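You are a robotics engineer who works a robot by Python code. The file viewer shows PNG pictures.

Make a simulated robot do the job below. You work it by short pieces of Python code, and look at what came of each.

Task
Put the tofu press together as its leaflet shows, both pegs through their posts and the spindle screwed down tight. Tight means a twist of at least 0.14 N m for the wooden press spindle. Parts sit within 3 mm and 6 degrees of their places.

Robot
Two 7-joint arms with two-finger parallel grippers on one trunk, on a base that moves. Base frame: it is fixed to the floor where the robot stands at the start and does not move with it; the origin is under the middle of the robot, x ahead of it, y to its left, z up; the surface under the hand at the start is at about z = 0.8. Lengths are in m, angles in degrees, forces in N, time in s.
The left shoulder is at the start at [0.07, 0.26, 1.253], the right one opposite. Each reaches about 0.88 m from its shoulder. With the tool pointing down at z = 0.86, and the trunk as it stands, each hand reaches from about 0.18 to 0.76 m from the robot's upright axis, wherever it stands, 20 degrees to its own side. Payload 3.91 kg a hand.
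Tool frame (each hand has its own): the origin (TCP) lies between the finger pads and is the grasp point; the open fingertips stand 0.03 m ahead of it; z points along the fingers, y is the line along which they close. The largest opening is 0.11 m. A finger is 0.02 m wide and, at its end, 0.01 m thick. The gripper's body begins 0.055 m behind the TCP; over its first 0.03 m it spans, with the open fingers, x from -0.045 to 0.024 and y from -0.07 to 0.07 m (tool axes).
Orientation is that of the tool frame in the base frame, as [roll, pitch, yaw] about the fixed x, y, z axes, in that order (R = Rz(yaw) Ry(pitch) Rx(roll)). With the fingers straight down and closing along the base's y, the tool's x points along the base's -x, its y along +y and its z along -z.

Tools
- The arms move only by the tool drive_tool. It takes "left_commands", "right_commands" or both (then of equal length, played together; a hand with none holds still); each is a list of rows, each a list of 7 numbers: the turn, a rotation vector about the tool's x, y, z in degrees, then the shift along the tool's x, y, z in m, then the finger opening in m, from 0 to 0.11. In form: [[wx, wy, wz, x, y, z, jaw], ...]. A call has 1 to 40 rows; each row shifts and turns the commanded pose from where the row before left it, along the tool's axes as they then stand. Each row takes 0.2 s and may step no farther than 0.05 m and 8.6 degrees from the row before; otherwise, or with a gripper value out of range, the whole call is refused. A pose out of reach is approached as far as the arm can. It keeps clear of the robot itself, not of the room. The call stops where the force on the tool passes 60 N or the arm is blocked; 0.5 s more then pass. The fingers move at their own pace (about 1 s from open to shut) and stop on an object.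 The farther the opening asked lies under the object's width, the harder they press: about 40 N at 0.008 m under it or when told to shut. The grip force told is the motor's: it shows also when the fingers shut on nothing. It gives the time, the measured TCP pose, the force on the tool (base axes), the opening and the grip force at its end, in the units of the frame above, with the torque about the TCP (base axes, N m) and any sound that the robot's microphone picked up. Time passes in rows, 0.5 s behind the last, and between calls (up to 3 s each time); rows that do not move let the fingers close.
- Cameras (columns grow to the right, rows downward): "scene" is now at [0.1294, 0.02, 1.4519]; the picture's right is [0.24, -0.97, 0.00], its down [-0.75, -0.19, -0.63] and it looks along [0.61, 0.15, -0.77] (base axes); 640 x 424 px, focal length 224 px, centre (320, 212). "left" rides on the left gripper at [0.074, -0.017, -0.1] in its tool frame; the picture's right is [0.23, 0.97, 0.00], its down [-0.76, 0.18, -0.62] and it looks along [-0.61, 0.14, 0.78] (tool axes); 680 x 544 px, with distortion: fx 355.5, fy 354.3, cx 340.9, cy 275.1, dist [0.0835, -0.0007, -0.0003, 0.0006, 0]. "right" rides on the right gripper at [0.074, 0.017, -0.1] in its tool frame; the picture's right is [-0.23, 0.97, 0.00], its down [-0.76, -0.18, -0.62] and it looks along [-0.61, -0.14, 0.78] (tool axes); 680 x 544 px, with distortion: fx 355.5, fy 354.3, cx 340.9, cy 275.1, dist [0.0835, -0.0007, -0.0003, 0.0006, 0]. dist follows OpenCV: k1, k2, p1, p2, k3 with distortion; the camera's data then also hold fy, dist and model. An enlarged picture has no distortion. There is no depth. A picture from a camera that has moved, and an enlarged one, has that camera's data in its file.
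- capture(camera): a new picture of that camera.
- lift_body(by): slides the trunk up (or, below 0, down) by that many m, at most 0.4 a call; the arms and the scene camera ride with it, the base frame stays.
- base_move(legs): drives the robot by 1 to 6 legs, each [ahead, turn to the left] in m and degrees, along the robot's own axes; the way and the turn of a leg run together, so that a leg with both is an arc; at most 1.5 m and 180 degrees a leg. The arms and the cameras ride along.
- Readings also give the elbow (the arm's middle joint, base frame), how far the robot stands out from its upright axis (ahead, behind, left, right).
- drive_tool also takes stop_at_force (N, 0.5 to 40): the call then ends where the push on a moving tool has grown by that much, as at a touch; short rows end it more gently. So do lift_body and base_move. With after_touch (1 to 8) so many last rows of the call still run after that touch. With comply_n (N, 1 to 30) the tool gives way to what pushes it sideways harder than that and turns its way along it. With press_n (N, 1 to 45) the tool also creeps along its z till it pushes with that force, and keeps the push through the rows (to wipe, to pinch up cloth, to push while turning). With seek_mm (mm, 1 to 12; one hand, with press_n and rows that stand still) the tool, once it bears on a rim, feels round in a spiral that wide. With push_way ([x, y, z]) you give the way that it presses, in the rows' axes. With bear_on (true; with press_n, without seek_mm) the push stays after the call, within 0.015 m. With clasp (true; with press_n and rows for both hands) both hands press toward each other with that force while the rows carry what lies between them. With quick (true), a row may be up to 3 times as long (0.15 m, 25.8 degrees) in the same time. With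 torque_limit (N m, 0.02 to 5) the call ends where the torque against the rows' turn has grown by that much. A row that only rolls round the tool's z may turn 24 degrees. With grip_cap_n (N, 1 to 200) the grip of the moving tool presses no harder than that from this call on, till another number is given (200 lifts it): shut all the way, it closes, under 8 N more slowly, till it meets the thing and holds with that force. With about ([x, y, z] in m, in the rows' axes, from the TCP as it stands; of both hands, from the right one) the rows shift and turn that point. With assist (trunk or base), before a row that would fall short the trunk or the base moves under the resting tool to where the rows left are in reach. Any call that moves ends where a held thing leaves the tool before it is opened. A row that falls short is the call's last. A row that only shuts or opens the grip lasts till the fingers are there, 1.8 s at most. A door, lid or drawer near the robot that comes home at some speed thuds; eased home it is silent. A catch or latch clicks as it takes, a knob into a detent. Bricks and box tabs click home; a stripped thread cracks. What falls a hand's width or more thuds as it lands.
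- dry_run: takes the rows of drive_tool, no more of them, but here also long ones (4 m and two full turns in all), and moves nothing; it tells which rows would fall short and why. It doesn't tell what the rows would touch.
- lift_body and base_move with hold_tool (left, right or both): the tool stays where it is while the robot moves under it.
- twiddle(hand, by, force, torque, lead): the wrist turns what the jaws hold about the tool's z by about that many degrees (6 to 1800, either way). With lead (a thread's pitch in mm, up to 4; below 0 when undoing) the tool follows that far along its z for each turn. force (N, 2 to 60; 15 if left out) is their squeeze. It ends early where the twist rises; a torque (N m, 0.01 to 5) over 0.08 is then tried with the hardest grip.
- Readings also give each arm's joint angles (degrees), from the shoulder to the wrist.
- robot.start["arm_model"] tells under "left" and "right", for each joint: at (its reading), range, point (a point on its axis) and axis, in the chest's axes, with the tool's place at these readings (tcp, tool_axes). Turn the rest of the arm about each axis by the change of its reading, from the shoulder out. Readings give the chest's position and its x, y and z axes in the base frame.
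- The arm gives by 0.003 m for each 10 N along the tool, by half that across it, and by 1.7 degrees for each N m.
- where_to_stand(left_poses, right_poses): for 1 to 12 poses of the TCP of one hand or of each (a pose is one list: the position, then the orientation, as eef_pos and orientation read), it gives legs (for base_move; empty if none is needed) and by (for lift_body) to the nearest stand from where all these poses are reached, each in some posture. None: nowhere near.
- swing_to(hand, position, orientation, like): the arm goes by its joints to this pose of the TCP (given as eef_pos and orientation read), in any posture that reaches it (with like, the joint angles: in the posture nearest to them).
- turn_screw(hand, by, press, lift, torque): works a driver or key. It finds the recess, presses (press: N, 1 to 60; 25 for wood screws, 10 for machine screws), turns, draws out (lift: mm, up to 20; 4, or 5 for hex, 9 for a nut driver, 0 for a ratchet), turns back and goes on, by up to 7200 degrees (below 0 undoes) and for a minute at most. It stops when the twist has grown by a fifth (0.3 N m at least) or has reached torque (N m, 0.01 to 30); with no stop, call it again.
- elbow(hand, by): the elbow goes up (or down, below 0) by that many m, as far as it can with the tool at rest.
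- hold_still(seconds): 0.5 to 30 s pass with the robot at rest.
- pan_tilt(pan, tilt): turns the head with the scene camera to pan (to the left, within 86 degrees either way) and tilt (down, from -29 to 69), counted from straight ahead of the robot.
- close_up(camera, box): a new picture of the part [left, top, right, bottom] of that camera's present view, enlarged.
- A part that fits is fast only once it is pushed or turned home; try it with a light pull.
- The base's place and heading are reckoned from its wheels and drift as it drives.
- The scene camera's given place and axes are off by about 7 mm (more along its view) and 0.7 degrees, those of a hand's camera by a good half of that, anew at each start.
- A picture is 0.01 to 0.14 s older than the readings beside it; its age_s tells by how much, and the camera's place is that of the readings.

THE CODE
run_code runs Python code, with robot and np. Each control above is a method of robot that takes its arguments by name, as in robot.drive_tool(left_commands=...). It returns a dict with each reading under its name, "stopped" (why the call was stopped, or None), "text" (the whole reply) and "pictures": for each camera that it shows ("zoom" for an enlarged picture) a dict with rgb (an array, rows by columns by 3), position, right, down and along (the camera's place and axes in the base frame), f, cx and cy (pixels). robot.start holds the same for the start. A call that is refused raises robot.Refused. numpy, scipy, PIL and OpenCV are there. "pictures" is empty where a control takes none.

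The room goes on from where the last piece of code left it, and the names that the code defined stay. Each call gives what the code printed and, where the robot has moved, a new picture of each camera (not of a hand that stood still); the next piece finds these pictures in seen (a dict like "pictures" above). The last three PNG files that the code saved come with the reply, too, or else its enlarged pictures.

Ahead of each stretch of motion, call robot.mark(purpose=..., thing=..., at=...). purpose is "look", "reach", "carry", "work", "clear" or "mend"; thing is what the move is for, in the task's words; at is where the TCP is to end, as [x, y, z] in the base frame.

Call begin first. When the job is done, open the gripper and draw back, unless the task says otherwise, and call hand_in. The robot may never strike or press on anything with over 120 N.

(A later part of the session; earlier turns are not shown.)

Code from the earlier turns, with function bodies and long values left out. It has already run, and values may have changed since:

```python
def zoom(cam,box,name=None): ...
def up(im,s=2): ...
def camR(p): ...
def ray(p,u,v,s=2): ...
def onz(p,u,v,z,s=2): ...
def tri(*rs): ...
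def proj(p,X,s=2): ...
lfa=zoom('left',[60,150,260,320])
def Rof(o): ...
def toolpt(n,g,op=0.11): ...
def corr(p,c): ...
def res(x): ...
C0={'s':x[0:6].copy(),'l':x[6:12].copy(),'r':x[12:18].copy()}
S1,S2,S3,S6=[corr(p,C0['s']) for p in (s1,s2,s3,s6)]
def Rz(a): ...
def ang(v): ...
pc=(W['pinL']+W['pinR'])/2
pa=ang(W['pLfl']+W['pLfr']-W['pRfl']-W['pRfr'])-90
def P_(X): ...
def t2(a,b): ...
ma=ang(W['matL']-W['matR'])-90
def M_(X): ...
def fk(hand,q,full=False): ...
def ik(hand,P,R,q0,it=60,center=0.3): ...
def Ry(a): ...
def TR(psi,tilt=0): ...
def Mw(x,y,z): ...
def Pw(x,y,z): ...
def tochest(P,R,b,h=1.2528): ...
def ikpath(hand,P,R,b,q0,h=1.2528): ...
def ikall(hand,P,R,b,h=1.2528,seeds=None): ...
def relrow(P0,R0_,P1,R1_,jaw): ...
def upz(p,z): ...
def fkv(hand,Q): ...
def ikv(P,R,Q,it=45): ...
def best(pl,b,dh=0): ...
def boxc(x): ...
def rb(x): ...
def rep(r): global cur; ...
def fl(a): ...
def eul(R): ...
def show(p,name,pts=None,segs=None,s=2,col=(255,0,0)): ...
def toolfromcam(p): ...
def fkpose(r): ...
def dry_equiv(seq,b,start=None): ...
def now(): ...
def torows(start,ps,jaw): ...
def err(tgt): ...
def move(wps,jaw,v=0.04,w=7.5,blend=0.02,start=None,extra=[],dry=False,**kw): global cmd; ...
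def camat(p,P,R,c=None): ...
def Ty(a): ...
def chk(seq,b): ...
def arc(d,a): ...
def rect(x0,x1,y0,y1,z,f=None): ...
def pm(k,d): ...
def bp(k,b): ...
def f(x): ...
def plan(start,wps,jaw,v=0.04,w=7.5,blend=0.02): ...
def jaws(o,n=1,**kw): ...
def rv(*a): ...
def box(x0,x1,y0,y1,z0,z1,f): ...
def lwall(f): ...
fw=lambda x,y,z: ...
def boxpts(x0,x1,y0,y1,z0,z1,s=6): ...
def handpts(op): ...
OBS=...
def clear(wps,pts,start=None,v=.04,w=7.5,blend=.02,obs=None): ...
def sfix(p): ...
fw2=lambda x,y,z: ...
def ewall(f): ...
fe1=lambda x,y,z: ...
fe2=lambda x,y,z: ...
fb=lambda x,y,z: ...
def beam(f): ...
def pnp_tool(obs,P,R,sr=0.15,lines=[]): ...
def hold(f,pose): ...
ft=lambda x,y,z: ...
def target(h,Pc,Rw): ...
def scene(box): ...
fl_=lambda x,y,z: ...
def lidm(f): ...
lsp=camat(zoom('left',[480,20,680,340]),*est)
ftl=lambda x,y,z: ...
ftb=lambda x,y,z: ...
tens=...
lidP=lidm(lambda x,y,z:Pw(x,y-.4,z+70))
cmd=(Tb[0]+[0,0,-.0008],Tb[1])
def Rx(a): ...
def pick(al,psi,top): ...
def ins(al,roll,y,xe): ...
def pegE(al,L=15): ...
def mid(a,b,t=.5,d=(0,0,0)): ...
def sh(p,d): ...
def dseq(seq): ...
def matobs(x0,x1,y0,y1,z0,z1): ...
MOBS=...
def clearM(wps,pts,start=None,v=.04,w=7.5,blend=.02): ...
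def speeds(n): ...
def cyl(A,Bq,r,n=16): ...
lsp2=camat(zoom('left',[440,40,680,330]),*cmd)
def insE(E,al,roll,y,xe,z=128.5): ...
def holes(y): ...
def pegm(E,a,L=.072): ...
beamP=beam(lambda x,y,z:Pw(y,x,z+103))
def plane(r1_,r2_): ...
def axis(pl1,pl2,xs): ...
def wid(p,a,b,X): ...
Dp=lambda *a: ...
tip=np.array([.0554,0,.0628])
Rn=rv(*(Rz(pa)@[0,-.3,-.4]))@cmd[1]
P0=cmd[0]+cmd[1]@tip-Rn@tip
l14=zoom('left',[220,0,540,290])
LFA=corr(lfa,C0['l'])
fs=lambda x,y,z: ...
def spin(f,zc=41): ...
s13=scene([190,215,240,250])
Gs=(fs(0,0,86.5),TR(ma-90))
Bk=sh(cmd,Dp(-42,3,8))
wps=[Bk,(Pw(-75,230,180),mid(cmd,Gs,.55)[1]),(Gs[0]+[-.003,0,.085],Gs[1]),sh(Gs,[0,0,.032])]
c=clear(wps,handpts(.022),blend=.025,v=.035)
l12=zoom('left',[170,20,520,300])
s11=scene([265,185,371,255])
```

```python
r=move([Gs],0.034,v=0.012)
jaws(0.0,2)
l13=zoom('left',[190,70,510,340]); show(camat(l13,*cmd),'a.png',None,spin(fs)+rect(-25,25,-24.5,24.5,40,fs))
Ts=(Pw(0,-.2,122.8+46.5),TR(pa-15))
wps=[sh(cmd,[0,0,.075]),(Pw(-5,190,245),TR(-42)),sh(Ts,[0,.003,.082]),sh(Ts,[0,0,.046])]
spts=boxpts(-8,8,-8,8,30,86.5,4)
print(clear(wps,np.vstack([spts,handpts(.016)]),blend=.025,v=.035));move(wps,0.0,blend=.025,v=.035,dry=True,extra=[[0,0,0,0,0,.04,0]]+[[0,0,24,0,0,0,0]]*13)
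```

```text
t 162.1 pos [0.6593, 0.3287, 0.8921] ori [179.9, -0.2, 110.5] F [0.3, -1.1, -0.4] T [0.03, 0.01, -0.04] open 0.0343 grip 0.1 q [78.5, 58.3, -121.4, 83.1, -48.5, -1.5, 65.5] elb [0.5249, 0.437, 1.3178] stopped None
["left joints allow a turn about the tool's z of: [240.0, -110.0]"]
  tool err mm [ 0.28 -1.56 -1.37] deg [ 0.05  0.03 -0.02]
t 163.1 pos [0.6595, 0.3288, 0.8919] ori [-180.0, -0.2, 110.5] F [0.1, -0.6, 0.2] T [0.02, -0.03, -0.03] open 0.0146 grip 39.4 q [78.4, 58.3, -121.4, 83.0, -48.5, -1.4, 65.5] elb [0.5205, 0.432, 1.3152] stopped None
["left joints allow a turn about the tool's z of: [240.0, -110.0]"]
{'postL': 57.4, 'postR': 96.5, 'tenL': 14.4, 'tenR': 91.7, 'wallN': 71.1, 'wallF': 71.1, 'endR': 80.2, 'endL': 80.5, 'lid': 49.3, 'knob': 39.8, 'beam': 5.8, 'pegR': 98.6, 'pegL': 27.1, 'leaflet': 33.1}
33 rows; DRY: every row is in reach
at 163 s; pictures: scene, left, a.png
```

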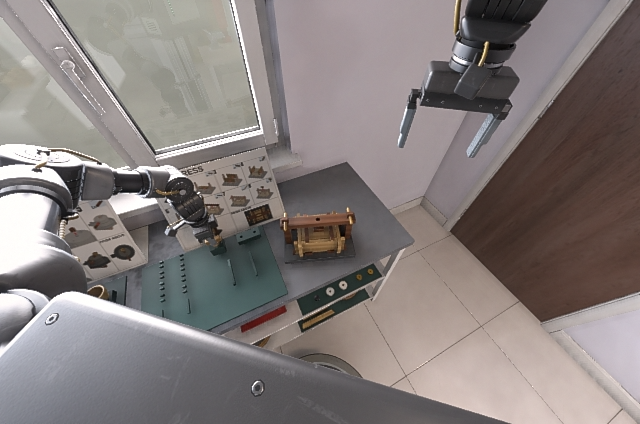

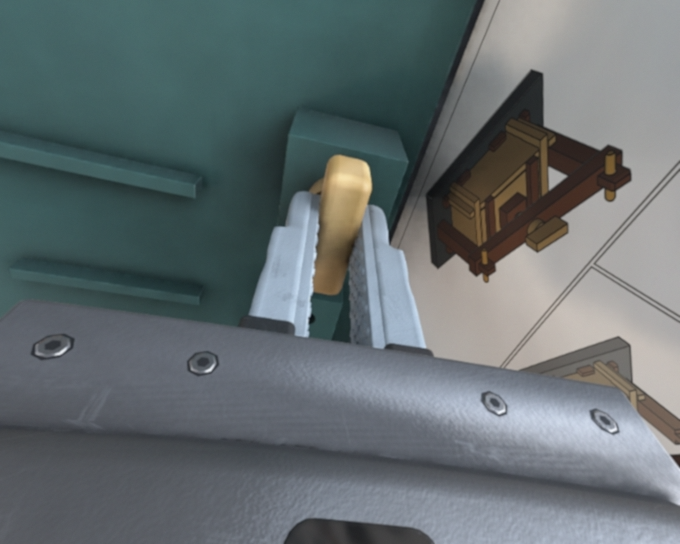

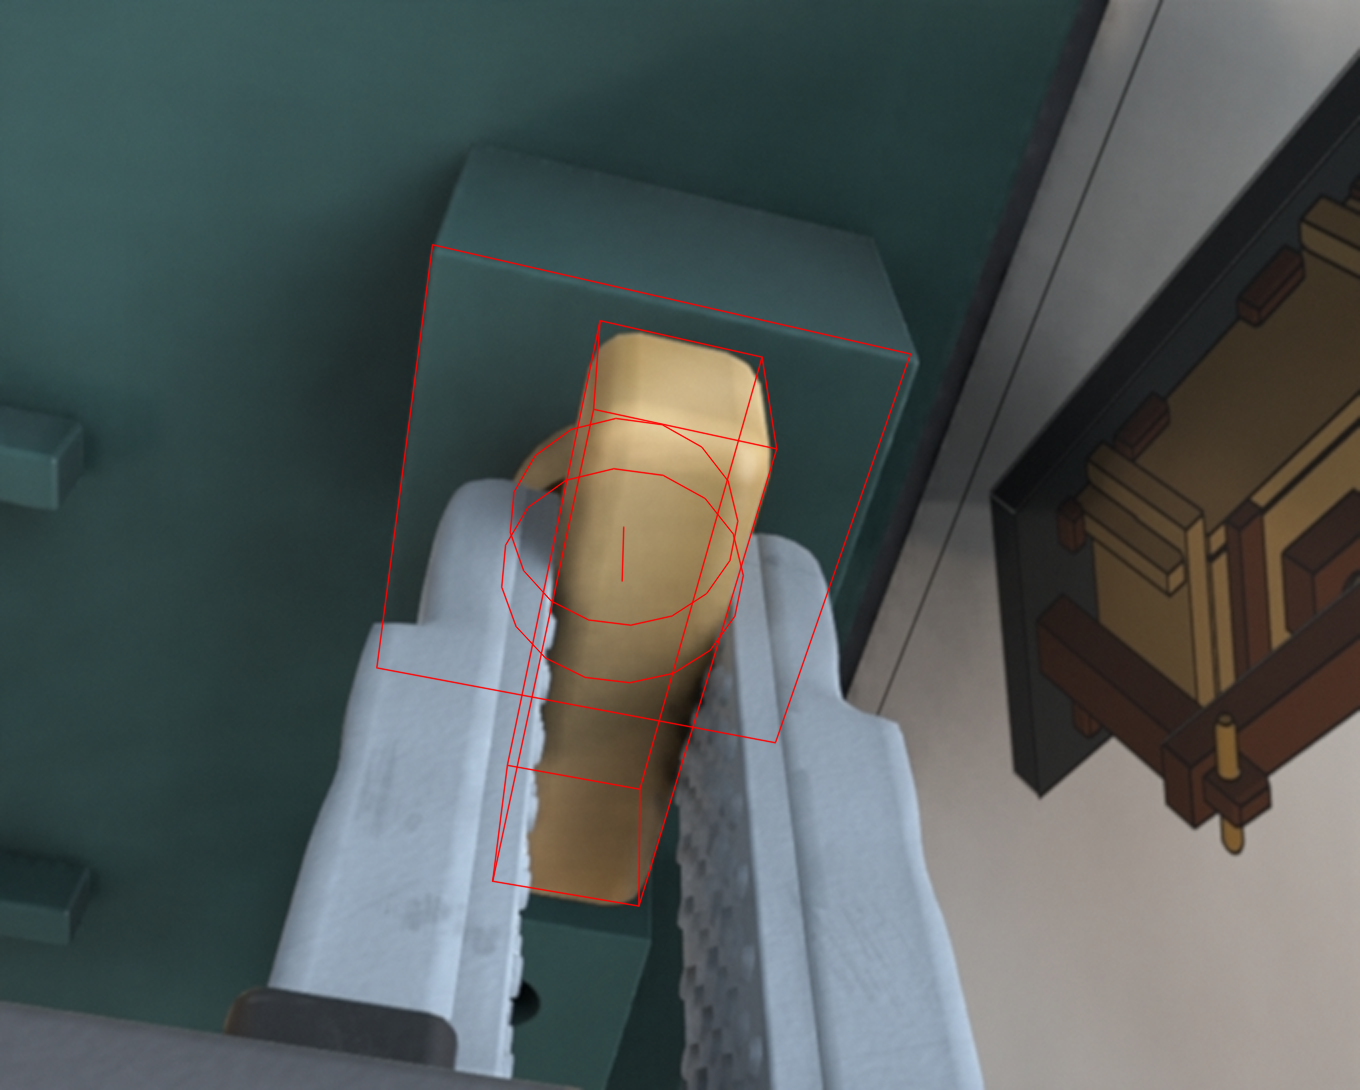

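```python
wps=[sh(cmd,[0,0,.075]),(Pw(-5,190,252),TR(-42)),sh(Ts,[0,.003,.09]),sh(Ts,[0,0,.046])]
robot.mark(purpose='carry',thing='spindle into the beam',at=fl(Ts[0]))
move(wps,0.0,blend=.025,v=.035,start=sh(cmd,[0,0,-.0008]))
fts=lambda x,y,z: cmd[0]+cmd[1]@np.array([x,-y,85.5-z])/1000
hole=cyl(Pw(0,-.2,122.8),Pw(0,-.2,122.81),.0082)
l14=zoom('left',[130,20,570,360]); show(camat(l14,*cmd),'a.png',None,hole+cyl(fts(0,0,6),fts(0,0,41),.0075)+beamP[4:8]+lidP[4:12])
s12=scene([290,195,350,235]); show(s12,'c.png',None,hole+cyl(fts(0,0,6),fts(0,0,41),.0075))
```

```text
t 167.2 pos [0.6649, -0.0619, 1.0415] ori [-179.7, -0.2, 166.1] F [0.6, 0.0, 0.1] T [-0.02, -0.04, 0.0] open 0.0146 grip 39.7 q [93.1, 14.2, -111.3, 78.2, -70.2, 7.4, 159.6] elb [0.5938, 0.1511, 1.3837] stopped None
["left joints allow a turn about the tool's z of: [350.0, -10.0]"]
  tool err mm [ 0.53 -2.09  1.03] deg [-0.3   0.14 -0.01]
at 167 s; pictures: scene, left, a.png, c.png
```

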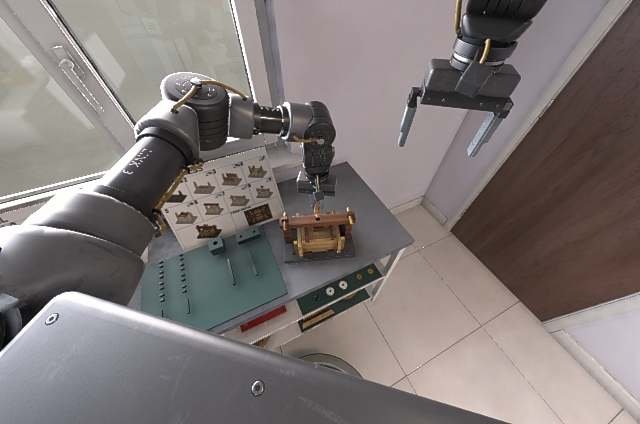

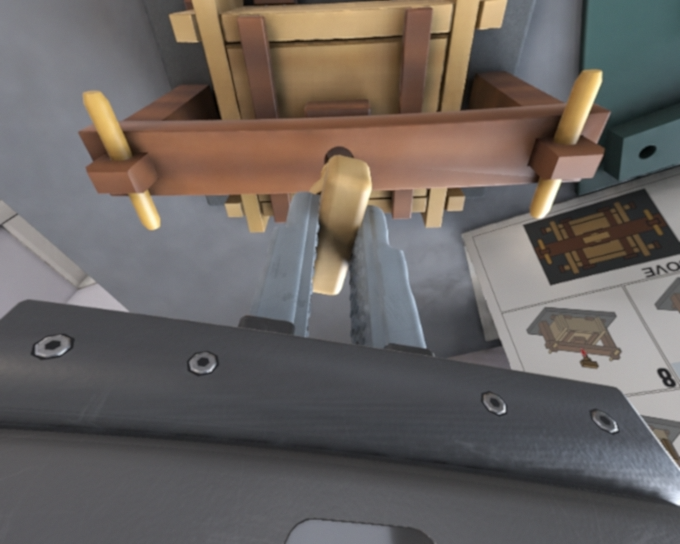

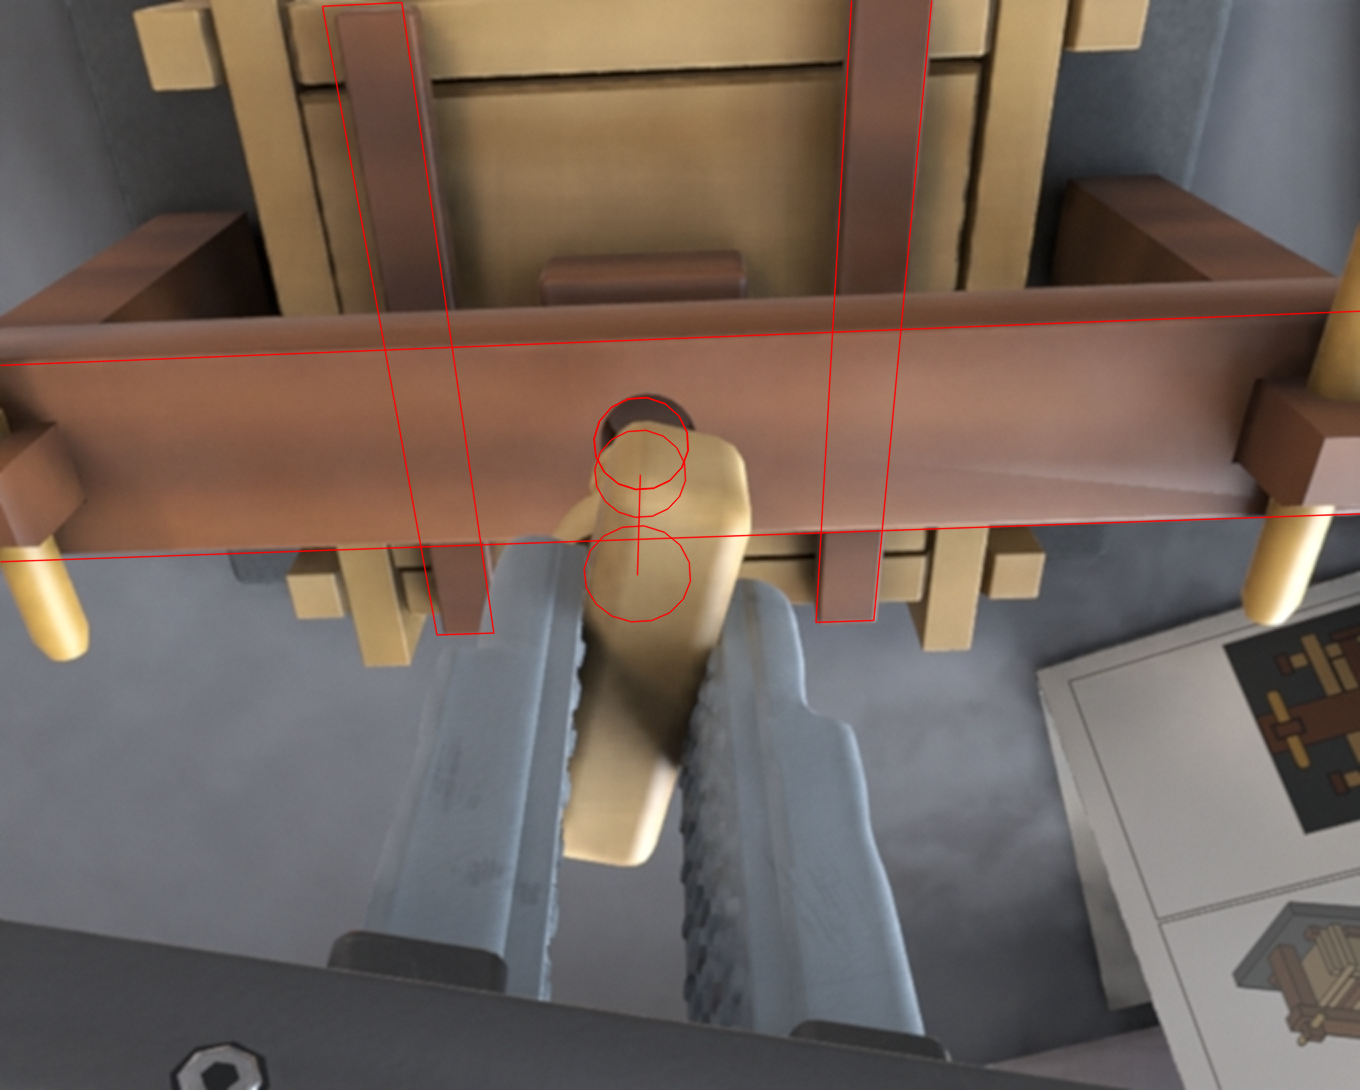

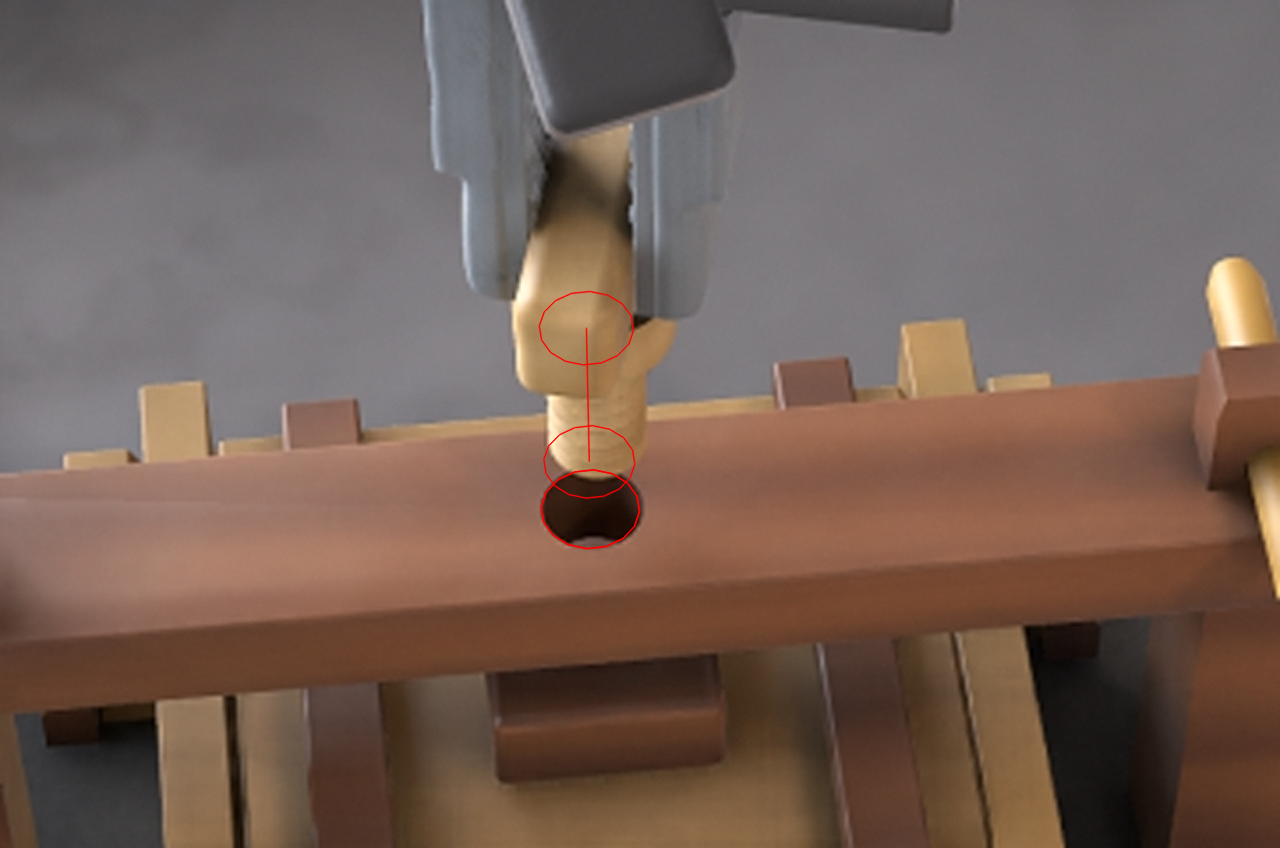

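```python
est=pnp_tool([(l14,Pw(-15.5,-124.8,0),(160,214)),(l14,Pw(-15.5,-103,0),(246,211)),(l14,Pw(-15.5,103,0),(1070,179)),(l14,Pw(-15.5,124.8,0),(1158,175)),(l14,Pw(0,-.2,122.8),(645,440)),(l14,Pw(75.8,-76.4,70),(364,667)),(l14,Pw(75.8,76.4,70),(972,649)),(l14,Pw(-61.5,-90.6,70),(134,12)),(l14,Pw(-49.9,90.6,70),(1142,48))],*cmd,sr=.25)
est=(cmd[0]+Dp(-.4,-.7,.5),rv(-.2,.1,0)@cmd[1])
r=move([sh(Ts,[0,0,.039]),sh(Ts,[0,0,-.002])],0.0,v=0.0035,blend=0,start=est,stop_at_force=4)
print(P_(cmd[0]))
s12=scene([290,195,350,235]); show(s12,'c.png',None,hole)
```

```text
pnp d mm [-0.06 -0.51  1.46] deg [-0.39  0.08  0.11] rms 1.53
t 170.4 pos [0.6663, -0.0592, 1.0045] ori [180.0, -0.3, 166.1] F [0.9, -0.6, 0.4] T [-0.05, 0.01, -0.04] open 0.0146 grip 39.5 q [89.6, 13.0, -113.6, 74.9, -67.0, 5.8, 158.2] elb [0.5904, 0.1461, 1.3574] stopped stopped in row 14 (left hand): the force on the tool changed by as much as was asked; the commanded pose now lies on the row's line, as far along as the tool got
["left joints allow a turn about the tool's z of: [340.0, -20.0]", "stopped in row 14 (left hand): the force on the tool changed by as much as was asked; the commanded pose now lies on the row's line, as far along as the tool got"]
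  tool err mm [ 0.63 -1.87 11.64] deg [ 0.14  0.19 -0.04]
[  0.6  -2.1 178.9]
at 170 s; pictures: scene, left, c.png
```

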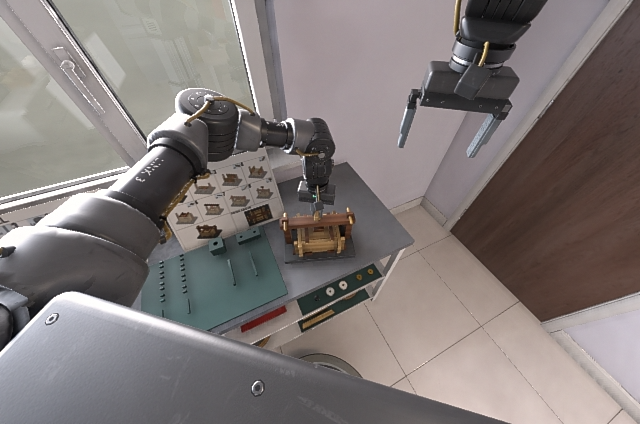

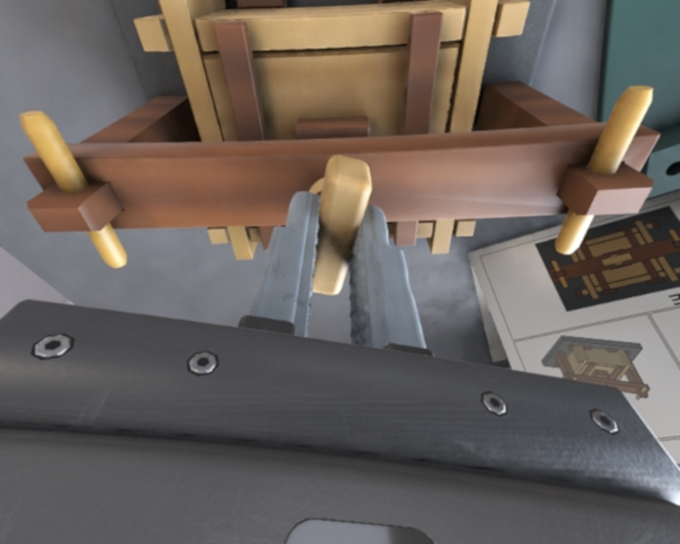

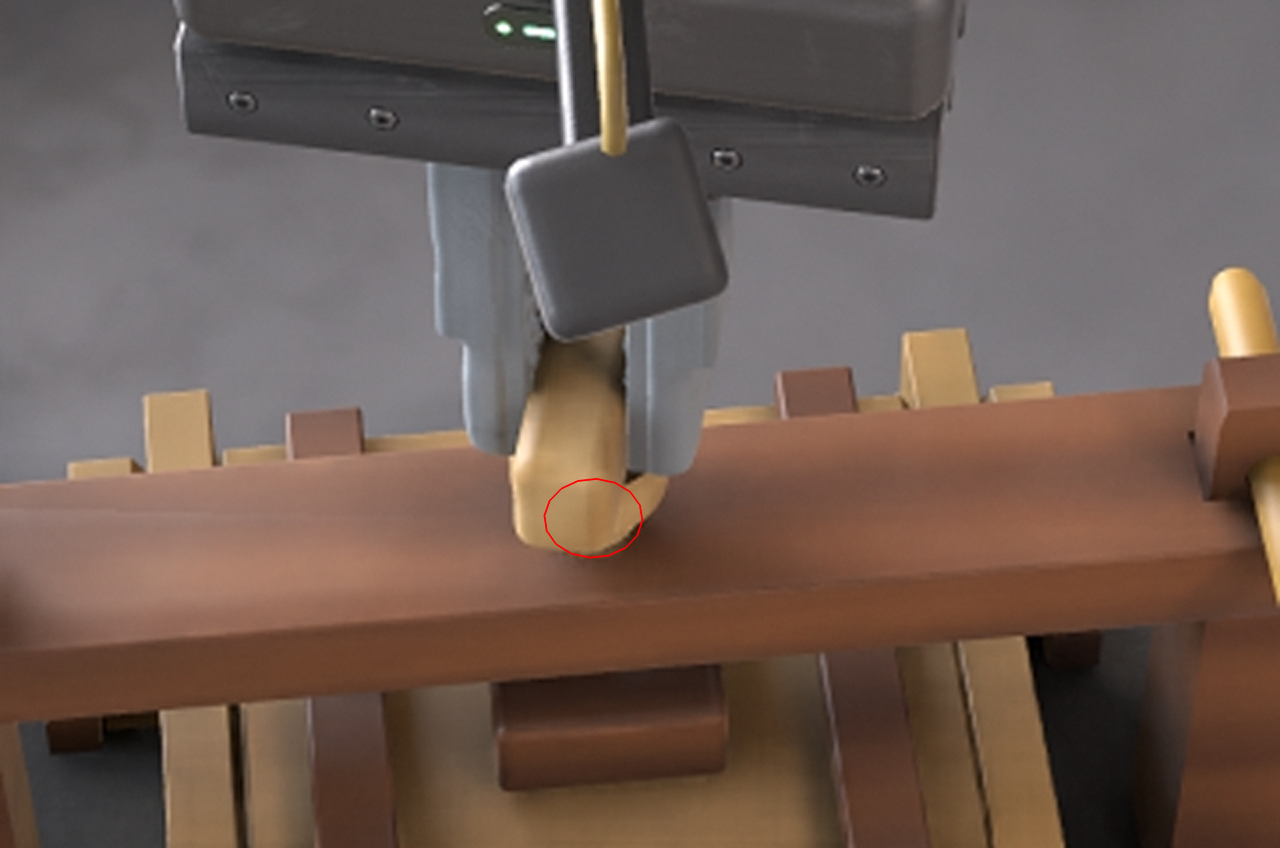

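```python
cmd=(Pw(0,-.2,178.5),Ts[1])
robot.mark(purpose='work',thing='spindle, screw it down',at=fl(Pw(0,0,168)))
def yaw(r=None):
    R=Rof((r or cur)['left_orientation']);return ang(-R[:,0])
def stat(): print('  z',round((cur['left_eef_pos'][2]-pc[2])*1000,1),P_(now()[0]),P_(fkpose(cur)[0]),'psi',round(yaw(),1))
rows=[[0,0,a,0,0,0,0.0] for a in [8,16]+[20]*14+[11,5]]
rep(robot.drive_tool(left_commands=rows,press_n=3,torque_limit=0.14));stat()
s12=scene([290,195,350,235]); show(s12,'c.png',None,hole)
```

```text
t 174.5 pos [0.6672, -0.0598, 1.002] ori [180.0, 0.1, -154.0] F [-1.1, -3.0, 0.6] T [-0.09, 0.09, 0.01] open 0.0146 grip 40.0 q [102.9, 2.9, -147.7, 81.6, -34.2, 19.9, -142.8] elb [0.5753, 0.0931, 1.4341] stopped None
["left joints allow a turn about the tool's z of: [20.0, -340.0]"]
  z 175.8 [ -0.5  -1.7 177.1] [ -0.4  -2.5 175.4] psi 26.0
at 174 s; pictures: scene, left, c.png
```

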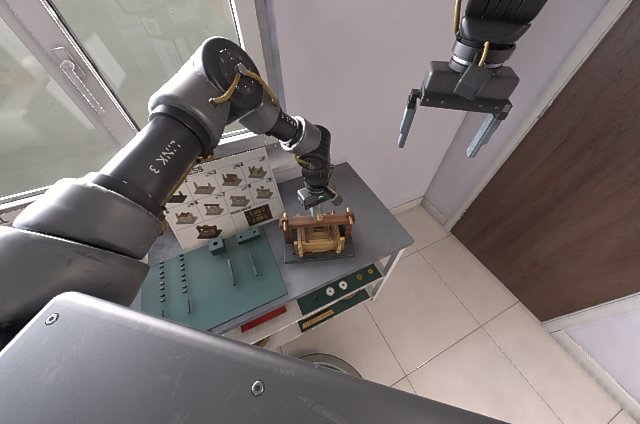

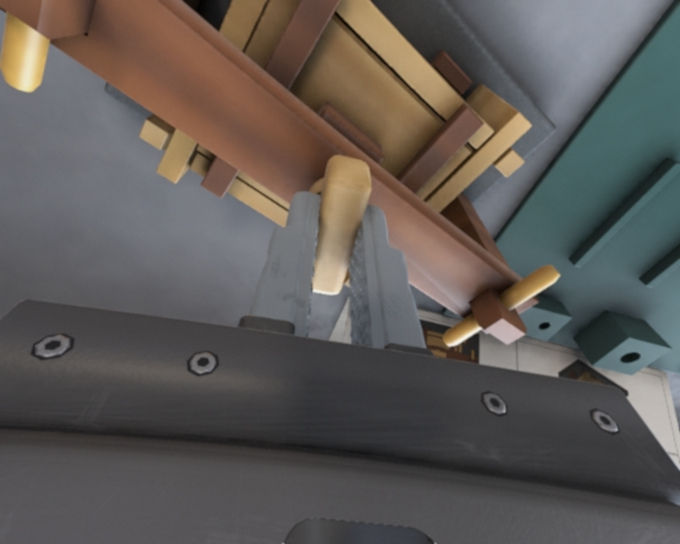

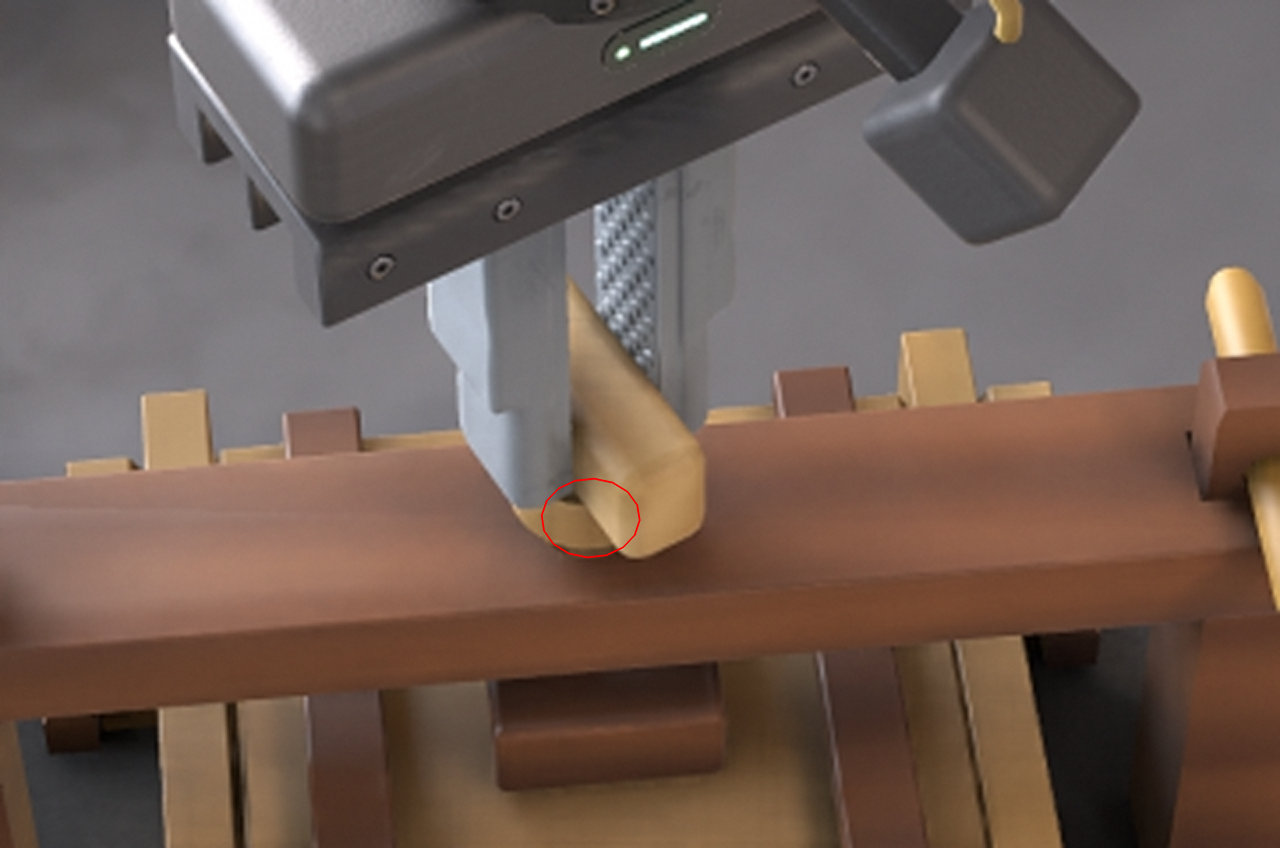

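```python
def back(d=(0,0,0),a=180):
    R=Rof(cur['left_orientation']);st_=np.array([9,20,24,24,24,24,24,19,9,3.]);st_*=a/st_.sum()
    rows=[[0,0,0,0,0,0,0.066]]
    for i,s_ in enumerate(st_):
        t=R.T@np.array(d)/1000*s_/a;rows.append([0,0,-float(s_)]+fl(t if s_<8.6 else [0,0,0])+[0.066]);R=R@Rz(-s_)
    rows[-1][3:6]=fl((R@Rz(st_[-1])).T@np.array(d)/1000)
    rows+=[[0,0,0,0,0,0,0.0]]
    return rep(robot.drive_tool(left_commands=rows))
def fwd(steps,tl=0.14,pn=3):
    r=rep(robot.drive_tool(left_commands=[[0,0,float(a),0,0,0,0.0] for a in steps],press_n=pn,torque_limit=tl));stat();return r
back((-.2,-.7,0));stat()
fwd([8,16,20,20,20,20,20,15,6])
l14=zoom('left',[130,20,570,360]); show(l14,'a.png')
s12=scene([290,195,350,235]); show(s12,'c.png',None,cyl(Pw(0,-.2,122.8),Pw(0,-.2,122.81),.013))
```

```text
t 178.6 pos [0.667, -0.06, 1.0016] ori [180.0, 0.0, 26.2] F [0.5, 0.7, 0.0] T [-0.01, -0.01, 0.0] open 0.0146 grip 40.0 q [86.4, 13.8, -108.0, 73.5, -70.9, 1.9, 15.9] elb [0.5929, 0.1483, 1.3425] stopped None
["left joints allow a turn about the tool's z of: [200.0, -160.0]"]
  z 175.4 [  0.4  -2.3 175.2] [ -1.1  -2.2 174.8] psi -153.8
t 180.9 pos [0.6643, -0.06, 0.9991] ori [180.0, -0.1, -119.2] F [-0.4, -2.2, 1.0] T [-0.02, -0.03, 0.04] open 0.0146 grip 39.9 q [97.7, 8.0, -134.3, 79.2, -48.3, 14.9, -116.4] elb [0.5846, 0.1195, 1.4051] stopped None
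["left joints allow a turn about the tool's z of: [60.0, -300.0]"]
  z 172.9 [ -0.3  -1.4 174.3] [ -0.8  -1.8 173.6] psi 60.8
at 181 s; pictures: scene, left, a.png, c.png
```

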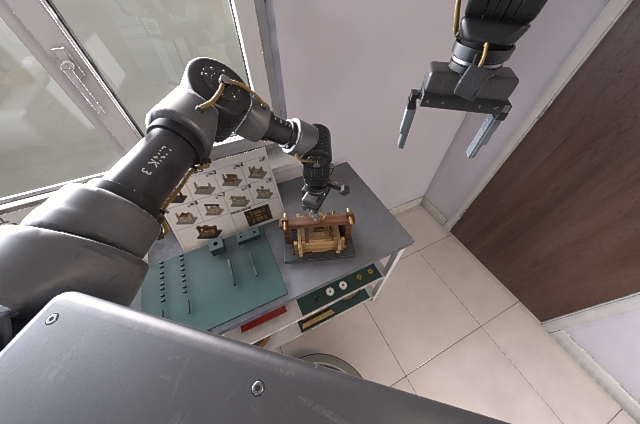

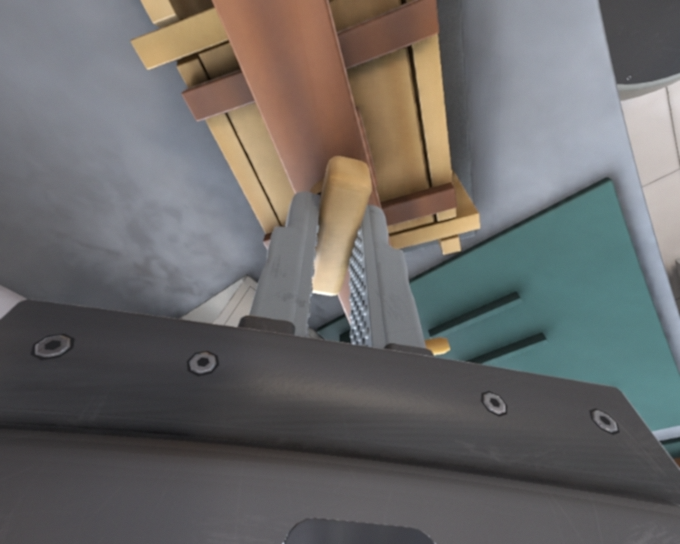

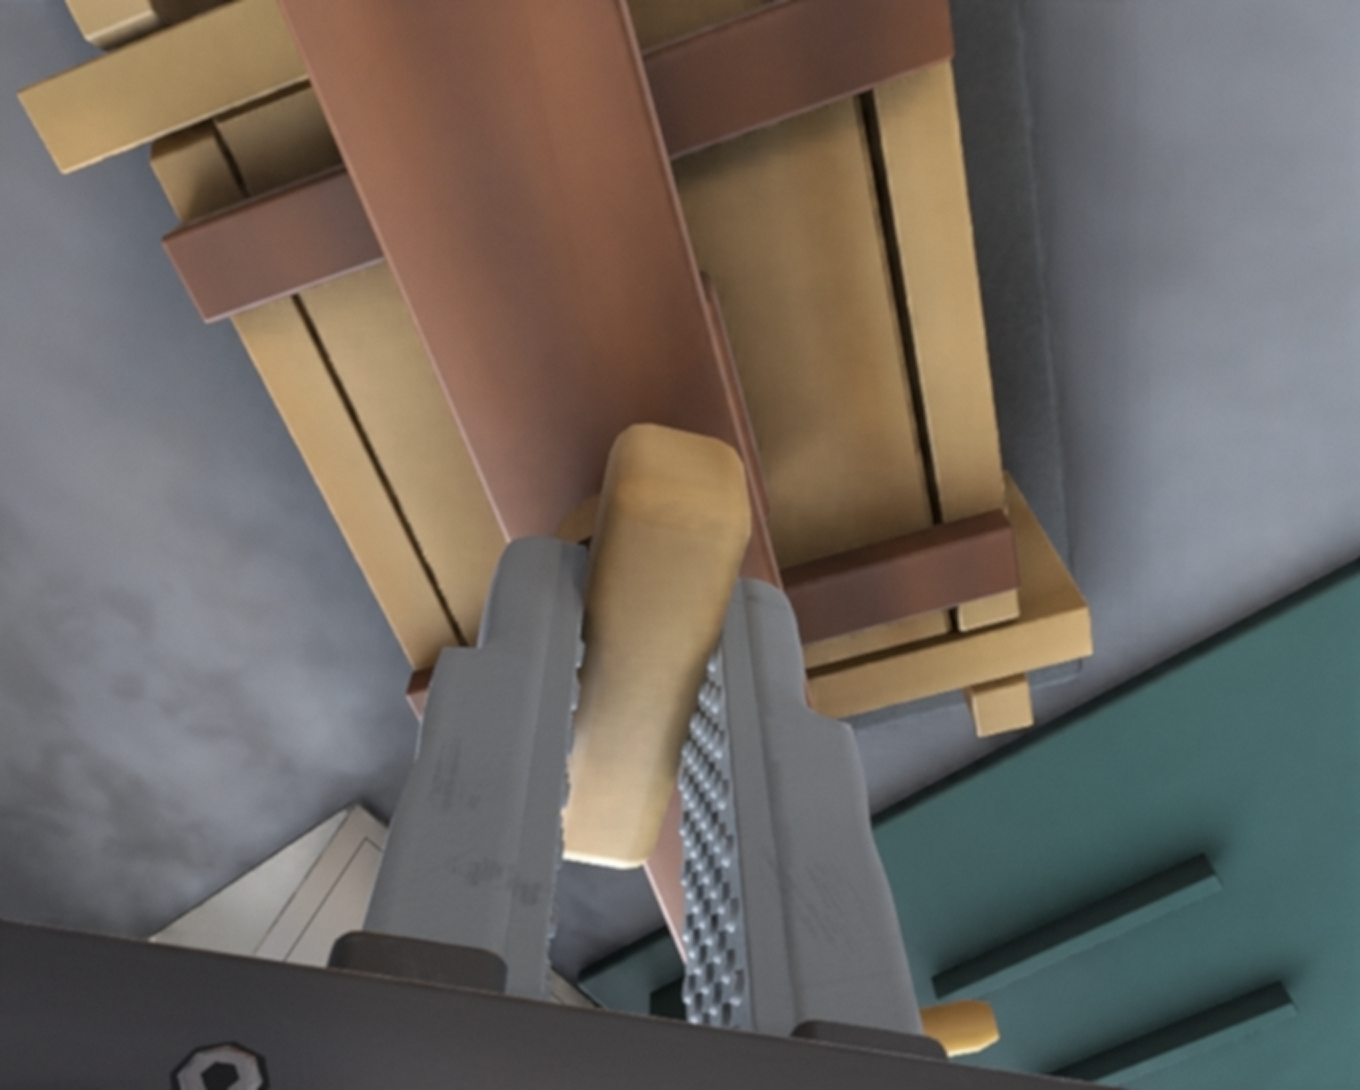

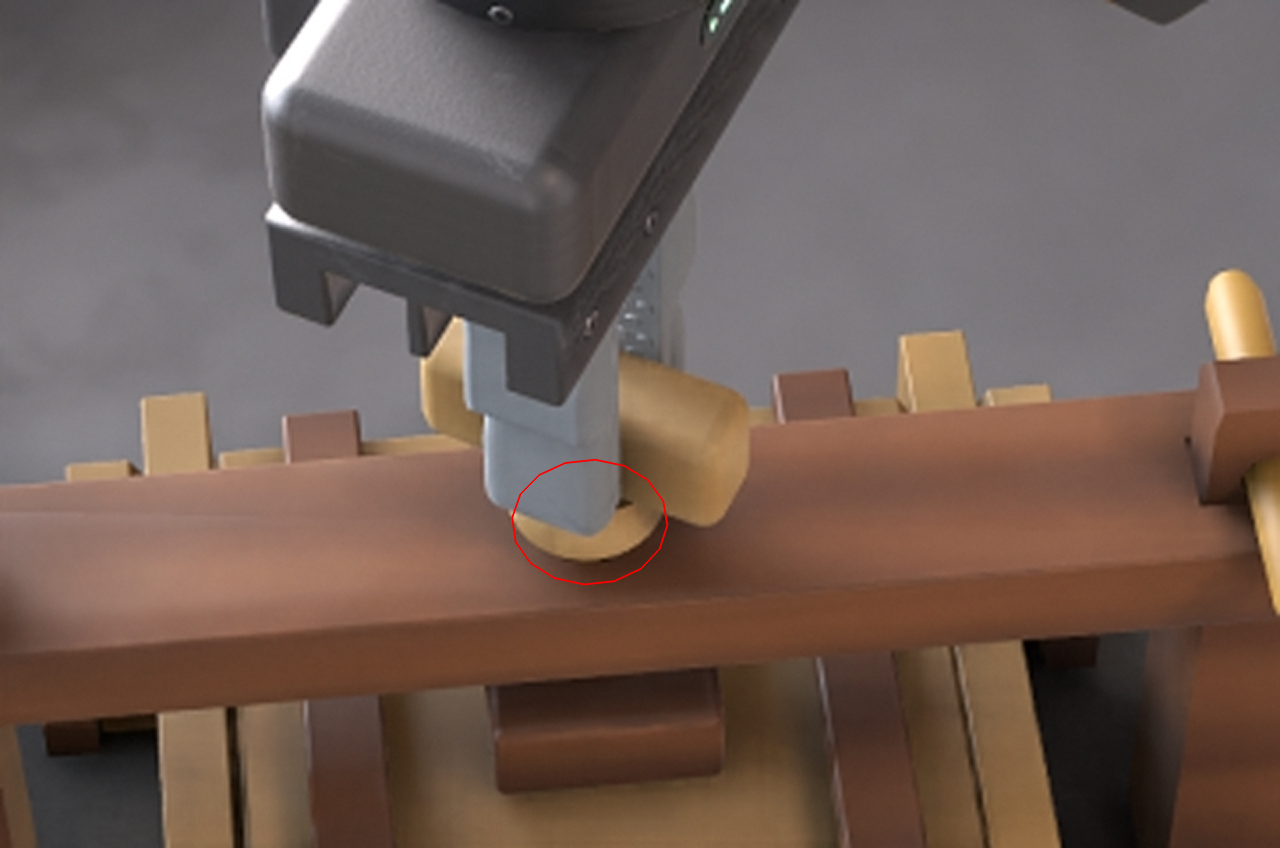

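```python
back((0,-.2,0))
r=fwd([8,16,20,20,20,20,20,20,20,11,5])
s12=scene([290,195,350,235]); show(s12,'c.png',None,cyl(Pw(0,-.2,122.8),Pw(0,-.2,122.81),.013))
```

```text
t 184.8 pos [0.666, -0.0596, 0.9984] ori [180.0, 0.0, 61.1] F [-0.3, -0.4, 1.2] T [0.03, -0.01, -0.04] open 0.0149 grip 40.2 q [85.4, 13.8, -106.5, 72.6, -71.9, 1.0, 49.8] elb [0.5894, 0.1518, 1.3373] stopped None
["left joints allow a turn about the tool's z of: [240.0, -120.0]"]
t 187.5 pos [0.6655, -0.0598, 0.9976] ori [180.0, -0.1, -119.3] F [0.6, 0.1, 3.6] T [0.02, 0.02, 0.06] open 0.0144 grip 39.5 q [99.0, 6.2, -138.9, 79.4, -43.6, 16.7, -113.9] elb [0.5816, 0.1094, 1.4112] stopped None
["left joints allow a turn about the tool's z of: [60.0, -310.0]"]
  z 171.4 [  0.4  -1.3 171.6] [ -1.2  -1.7 170.4] psi 60.7
at 187 s; pictures: scene, left, c.png
```

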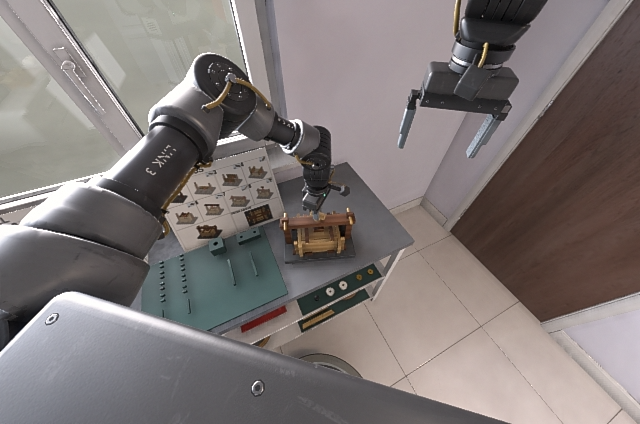

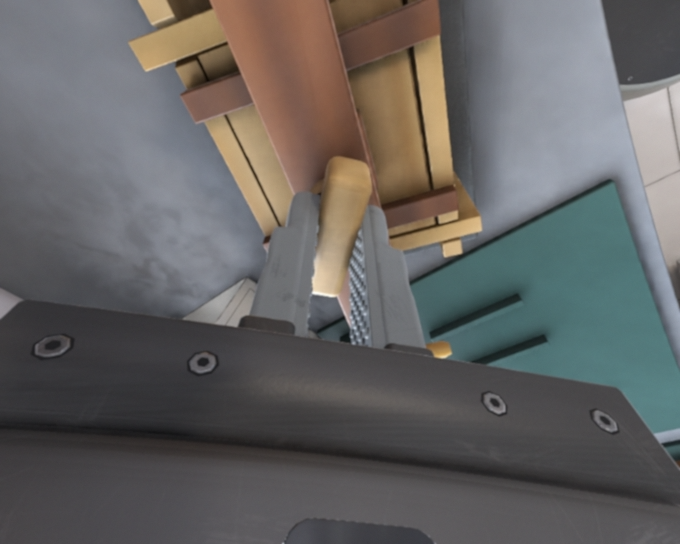

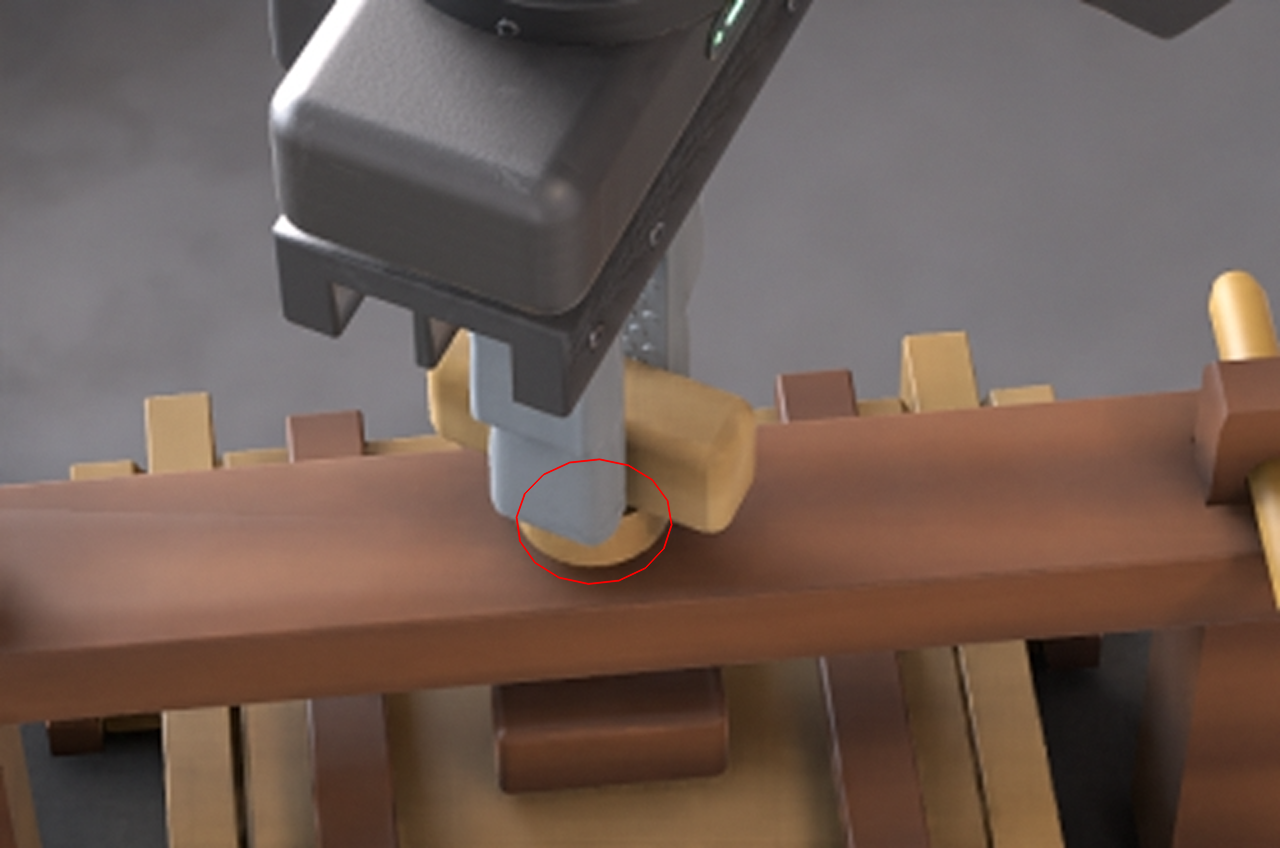

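```python
def back(d=(0,0,0),a=180,**kw):
    R=Rof(cur['left_orientation'])@Rz(-a+3);st_=[9,20,24,24,24,24,24,19,9,3.]
    rows=[[0,0,0,0,0,0,0.066]]+[[0,0,-float(s_),0,0,0,0.066] for s_ in st_]
    rows[-1][3:6]=fl(R.T@np.array(d)/1000)
    return rep(robot.drive_tool(left_commands=rows+[[0,0,0,0,0,0,0.0]],**kw))
back((0,0,1.8),grip_cap_n=16)
r=fwd([6]+[12]*14+[6])
s12=scene([290,195,350,235]); show(s12,'c.png',None,cyl(Pw(0,-.2,122.8),Pw(0,-.2,122.81),.013))
```

```text
t 193.4 pos [0.6661, -0.0608, 0.9966] ori [-180.0, -0.1, 61.1] F [0.0, 0.9, 0.4] T [0.0, 0.0, 0.01] open 0.0154 grip 14.1 q [86.2, 13.4, -108.1, 72.7, -70.9, 2.0, 50.4] elb [0.5877, 0.1492, 1.3404] stopped None
["left joints allow a turn about the tool's z of: [240.0, -130.0]"]
t 197.2 pos [0.6668, -0.06, 0.9955] ori [180.0, 0.0, -118.7] F [0.2, 0.5, 0.7] T [0.02, 0.01, 0.02] open 0.0154 grip 14.1 q [99.7, 5.4, -140.7, 79.6, -41.8, 17.5, -112.3] elb [0.5813, 0.1038, 1.4152] stopped None
["left joints allow a turn about the tool's z of: [60.0, -310.0]"]
  z 169.3 [  0.5  -1.4 169.9] [ -0.8  -2.9 170.1] psi 61.3
at 197 s; pictures: scene, c.png
```

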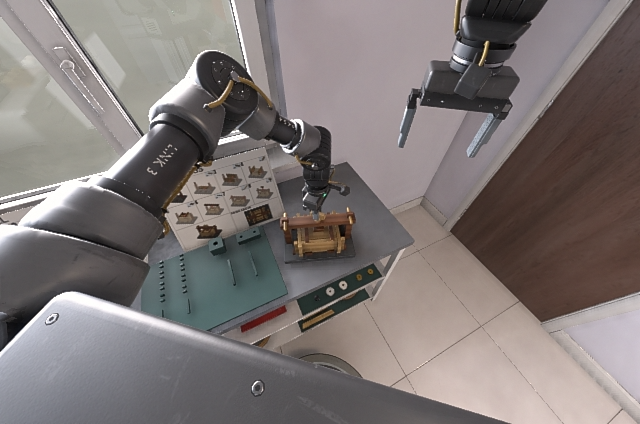

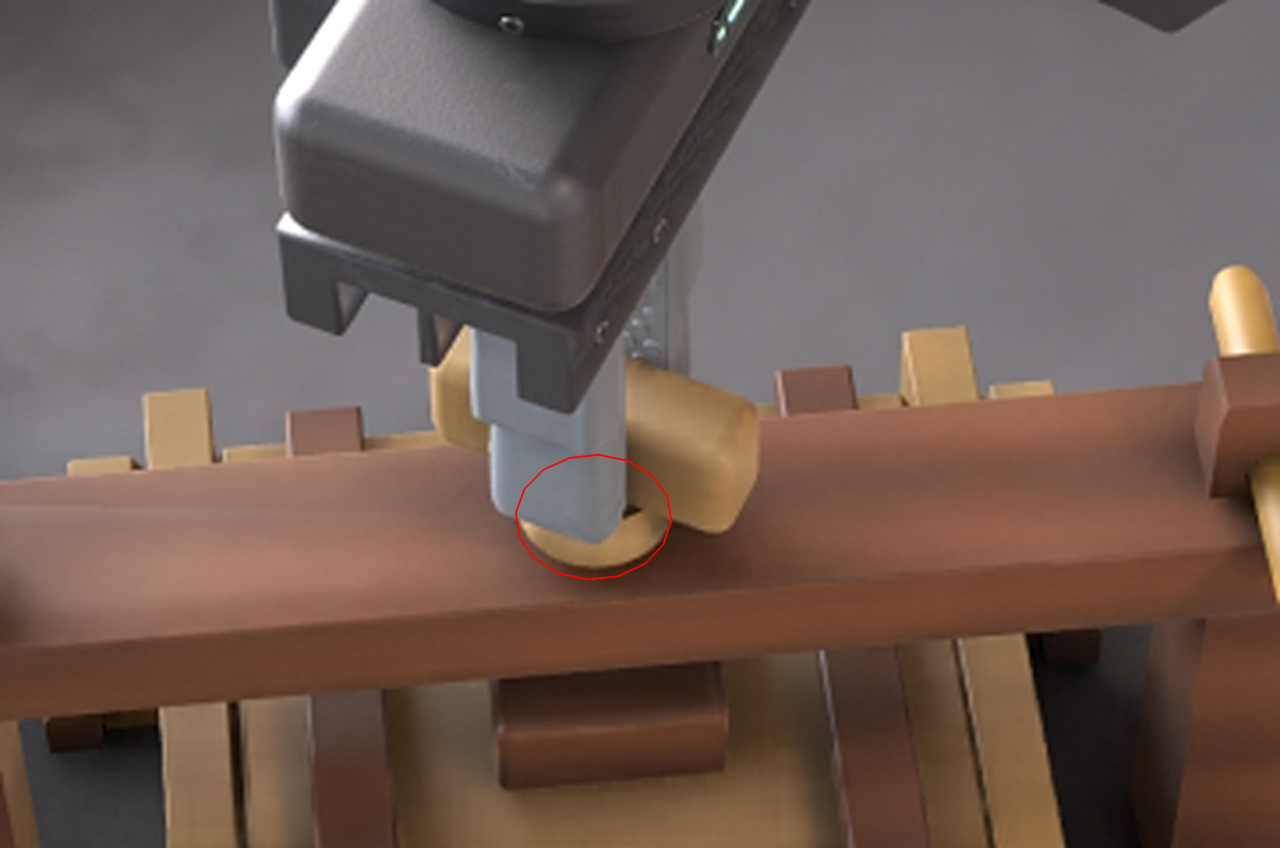

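```python
back((0,0,1.5))
r=fwd([5]+[10]*17+[5])
s12=scene([290,195,350,235]); show(s12,'c.png',None,cyl(Pw(0,-.2,122.8),Pw(0,-.2,122.81),.013))
```

```text
t 203.5 pos [0.6668, -0.0598, 0.998] ori [-180.0, 0.1, 61.0] F [0.2, 0.3, 1.3] T [-0.02, 0.0, -0.02] open 0.0154 grip 14.8 q [85.8, 13.5, -108.0, 72.4, -70.8, 1.9, 50.0] elb [0.591, 0.1464, 1.3417] stopped None
["left joints allow a turn about the tool's z of: [240.0, -130.0]"]
t 207.8 pos [0.6653, -0.0608, 0.9948] ori [179.9, 0.0, -118.9] F [-3.3, 0.1, 1.4] T [-0.02, 0.03, 0.05] open 0.0154 grip 14.7 q [99.4, 5.3, -140.9, 79.2, -41.7, 17.6, -112.5] elb [0.5795, 0.1043, 1.4138] stopped None
["left joints allow a turn about the tool's z of: [60.0, -310.0]"]
  z 168.6 [ -0.4  -2.2 168.9] [  1.2  -3.3 169.1] psi 61.1
at 208 s; pictures: scene, c.png
```

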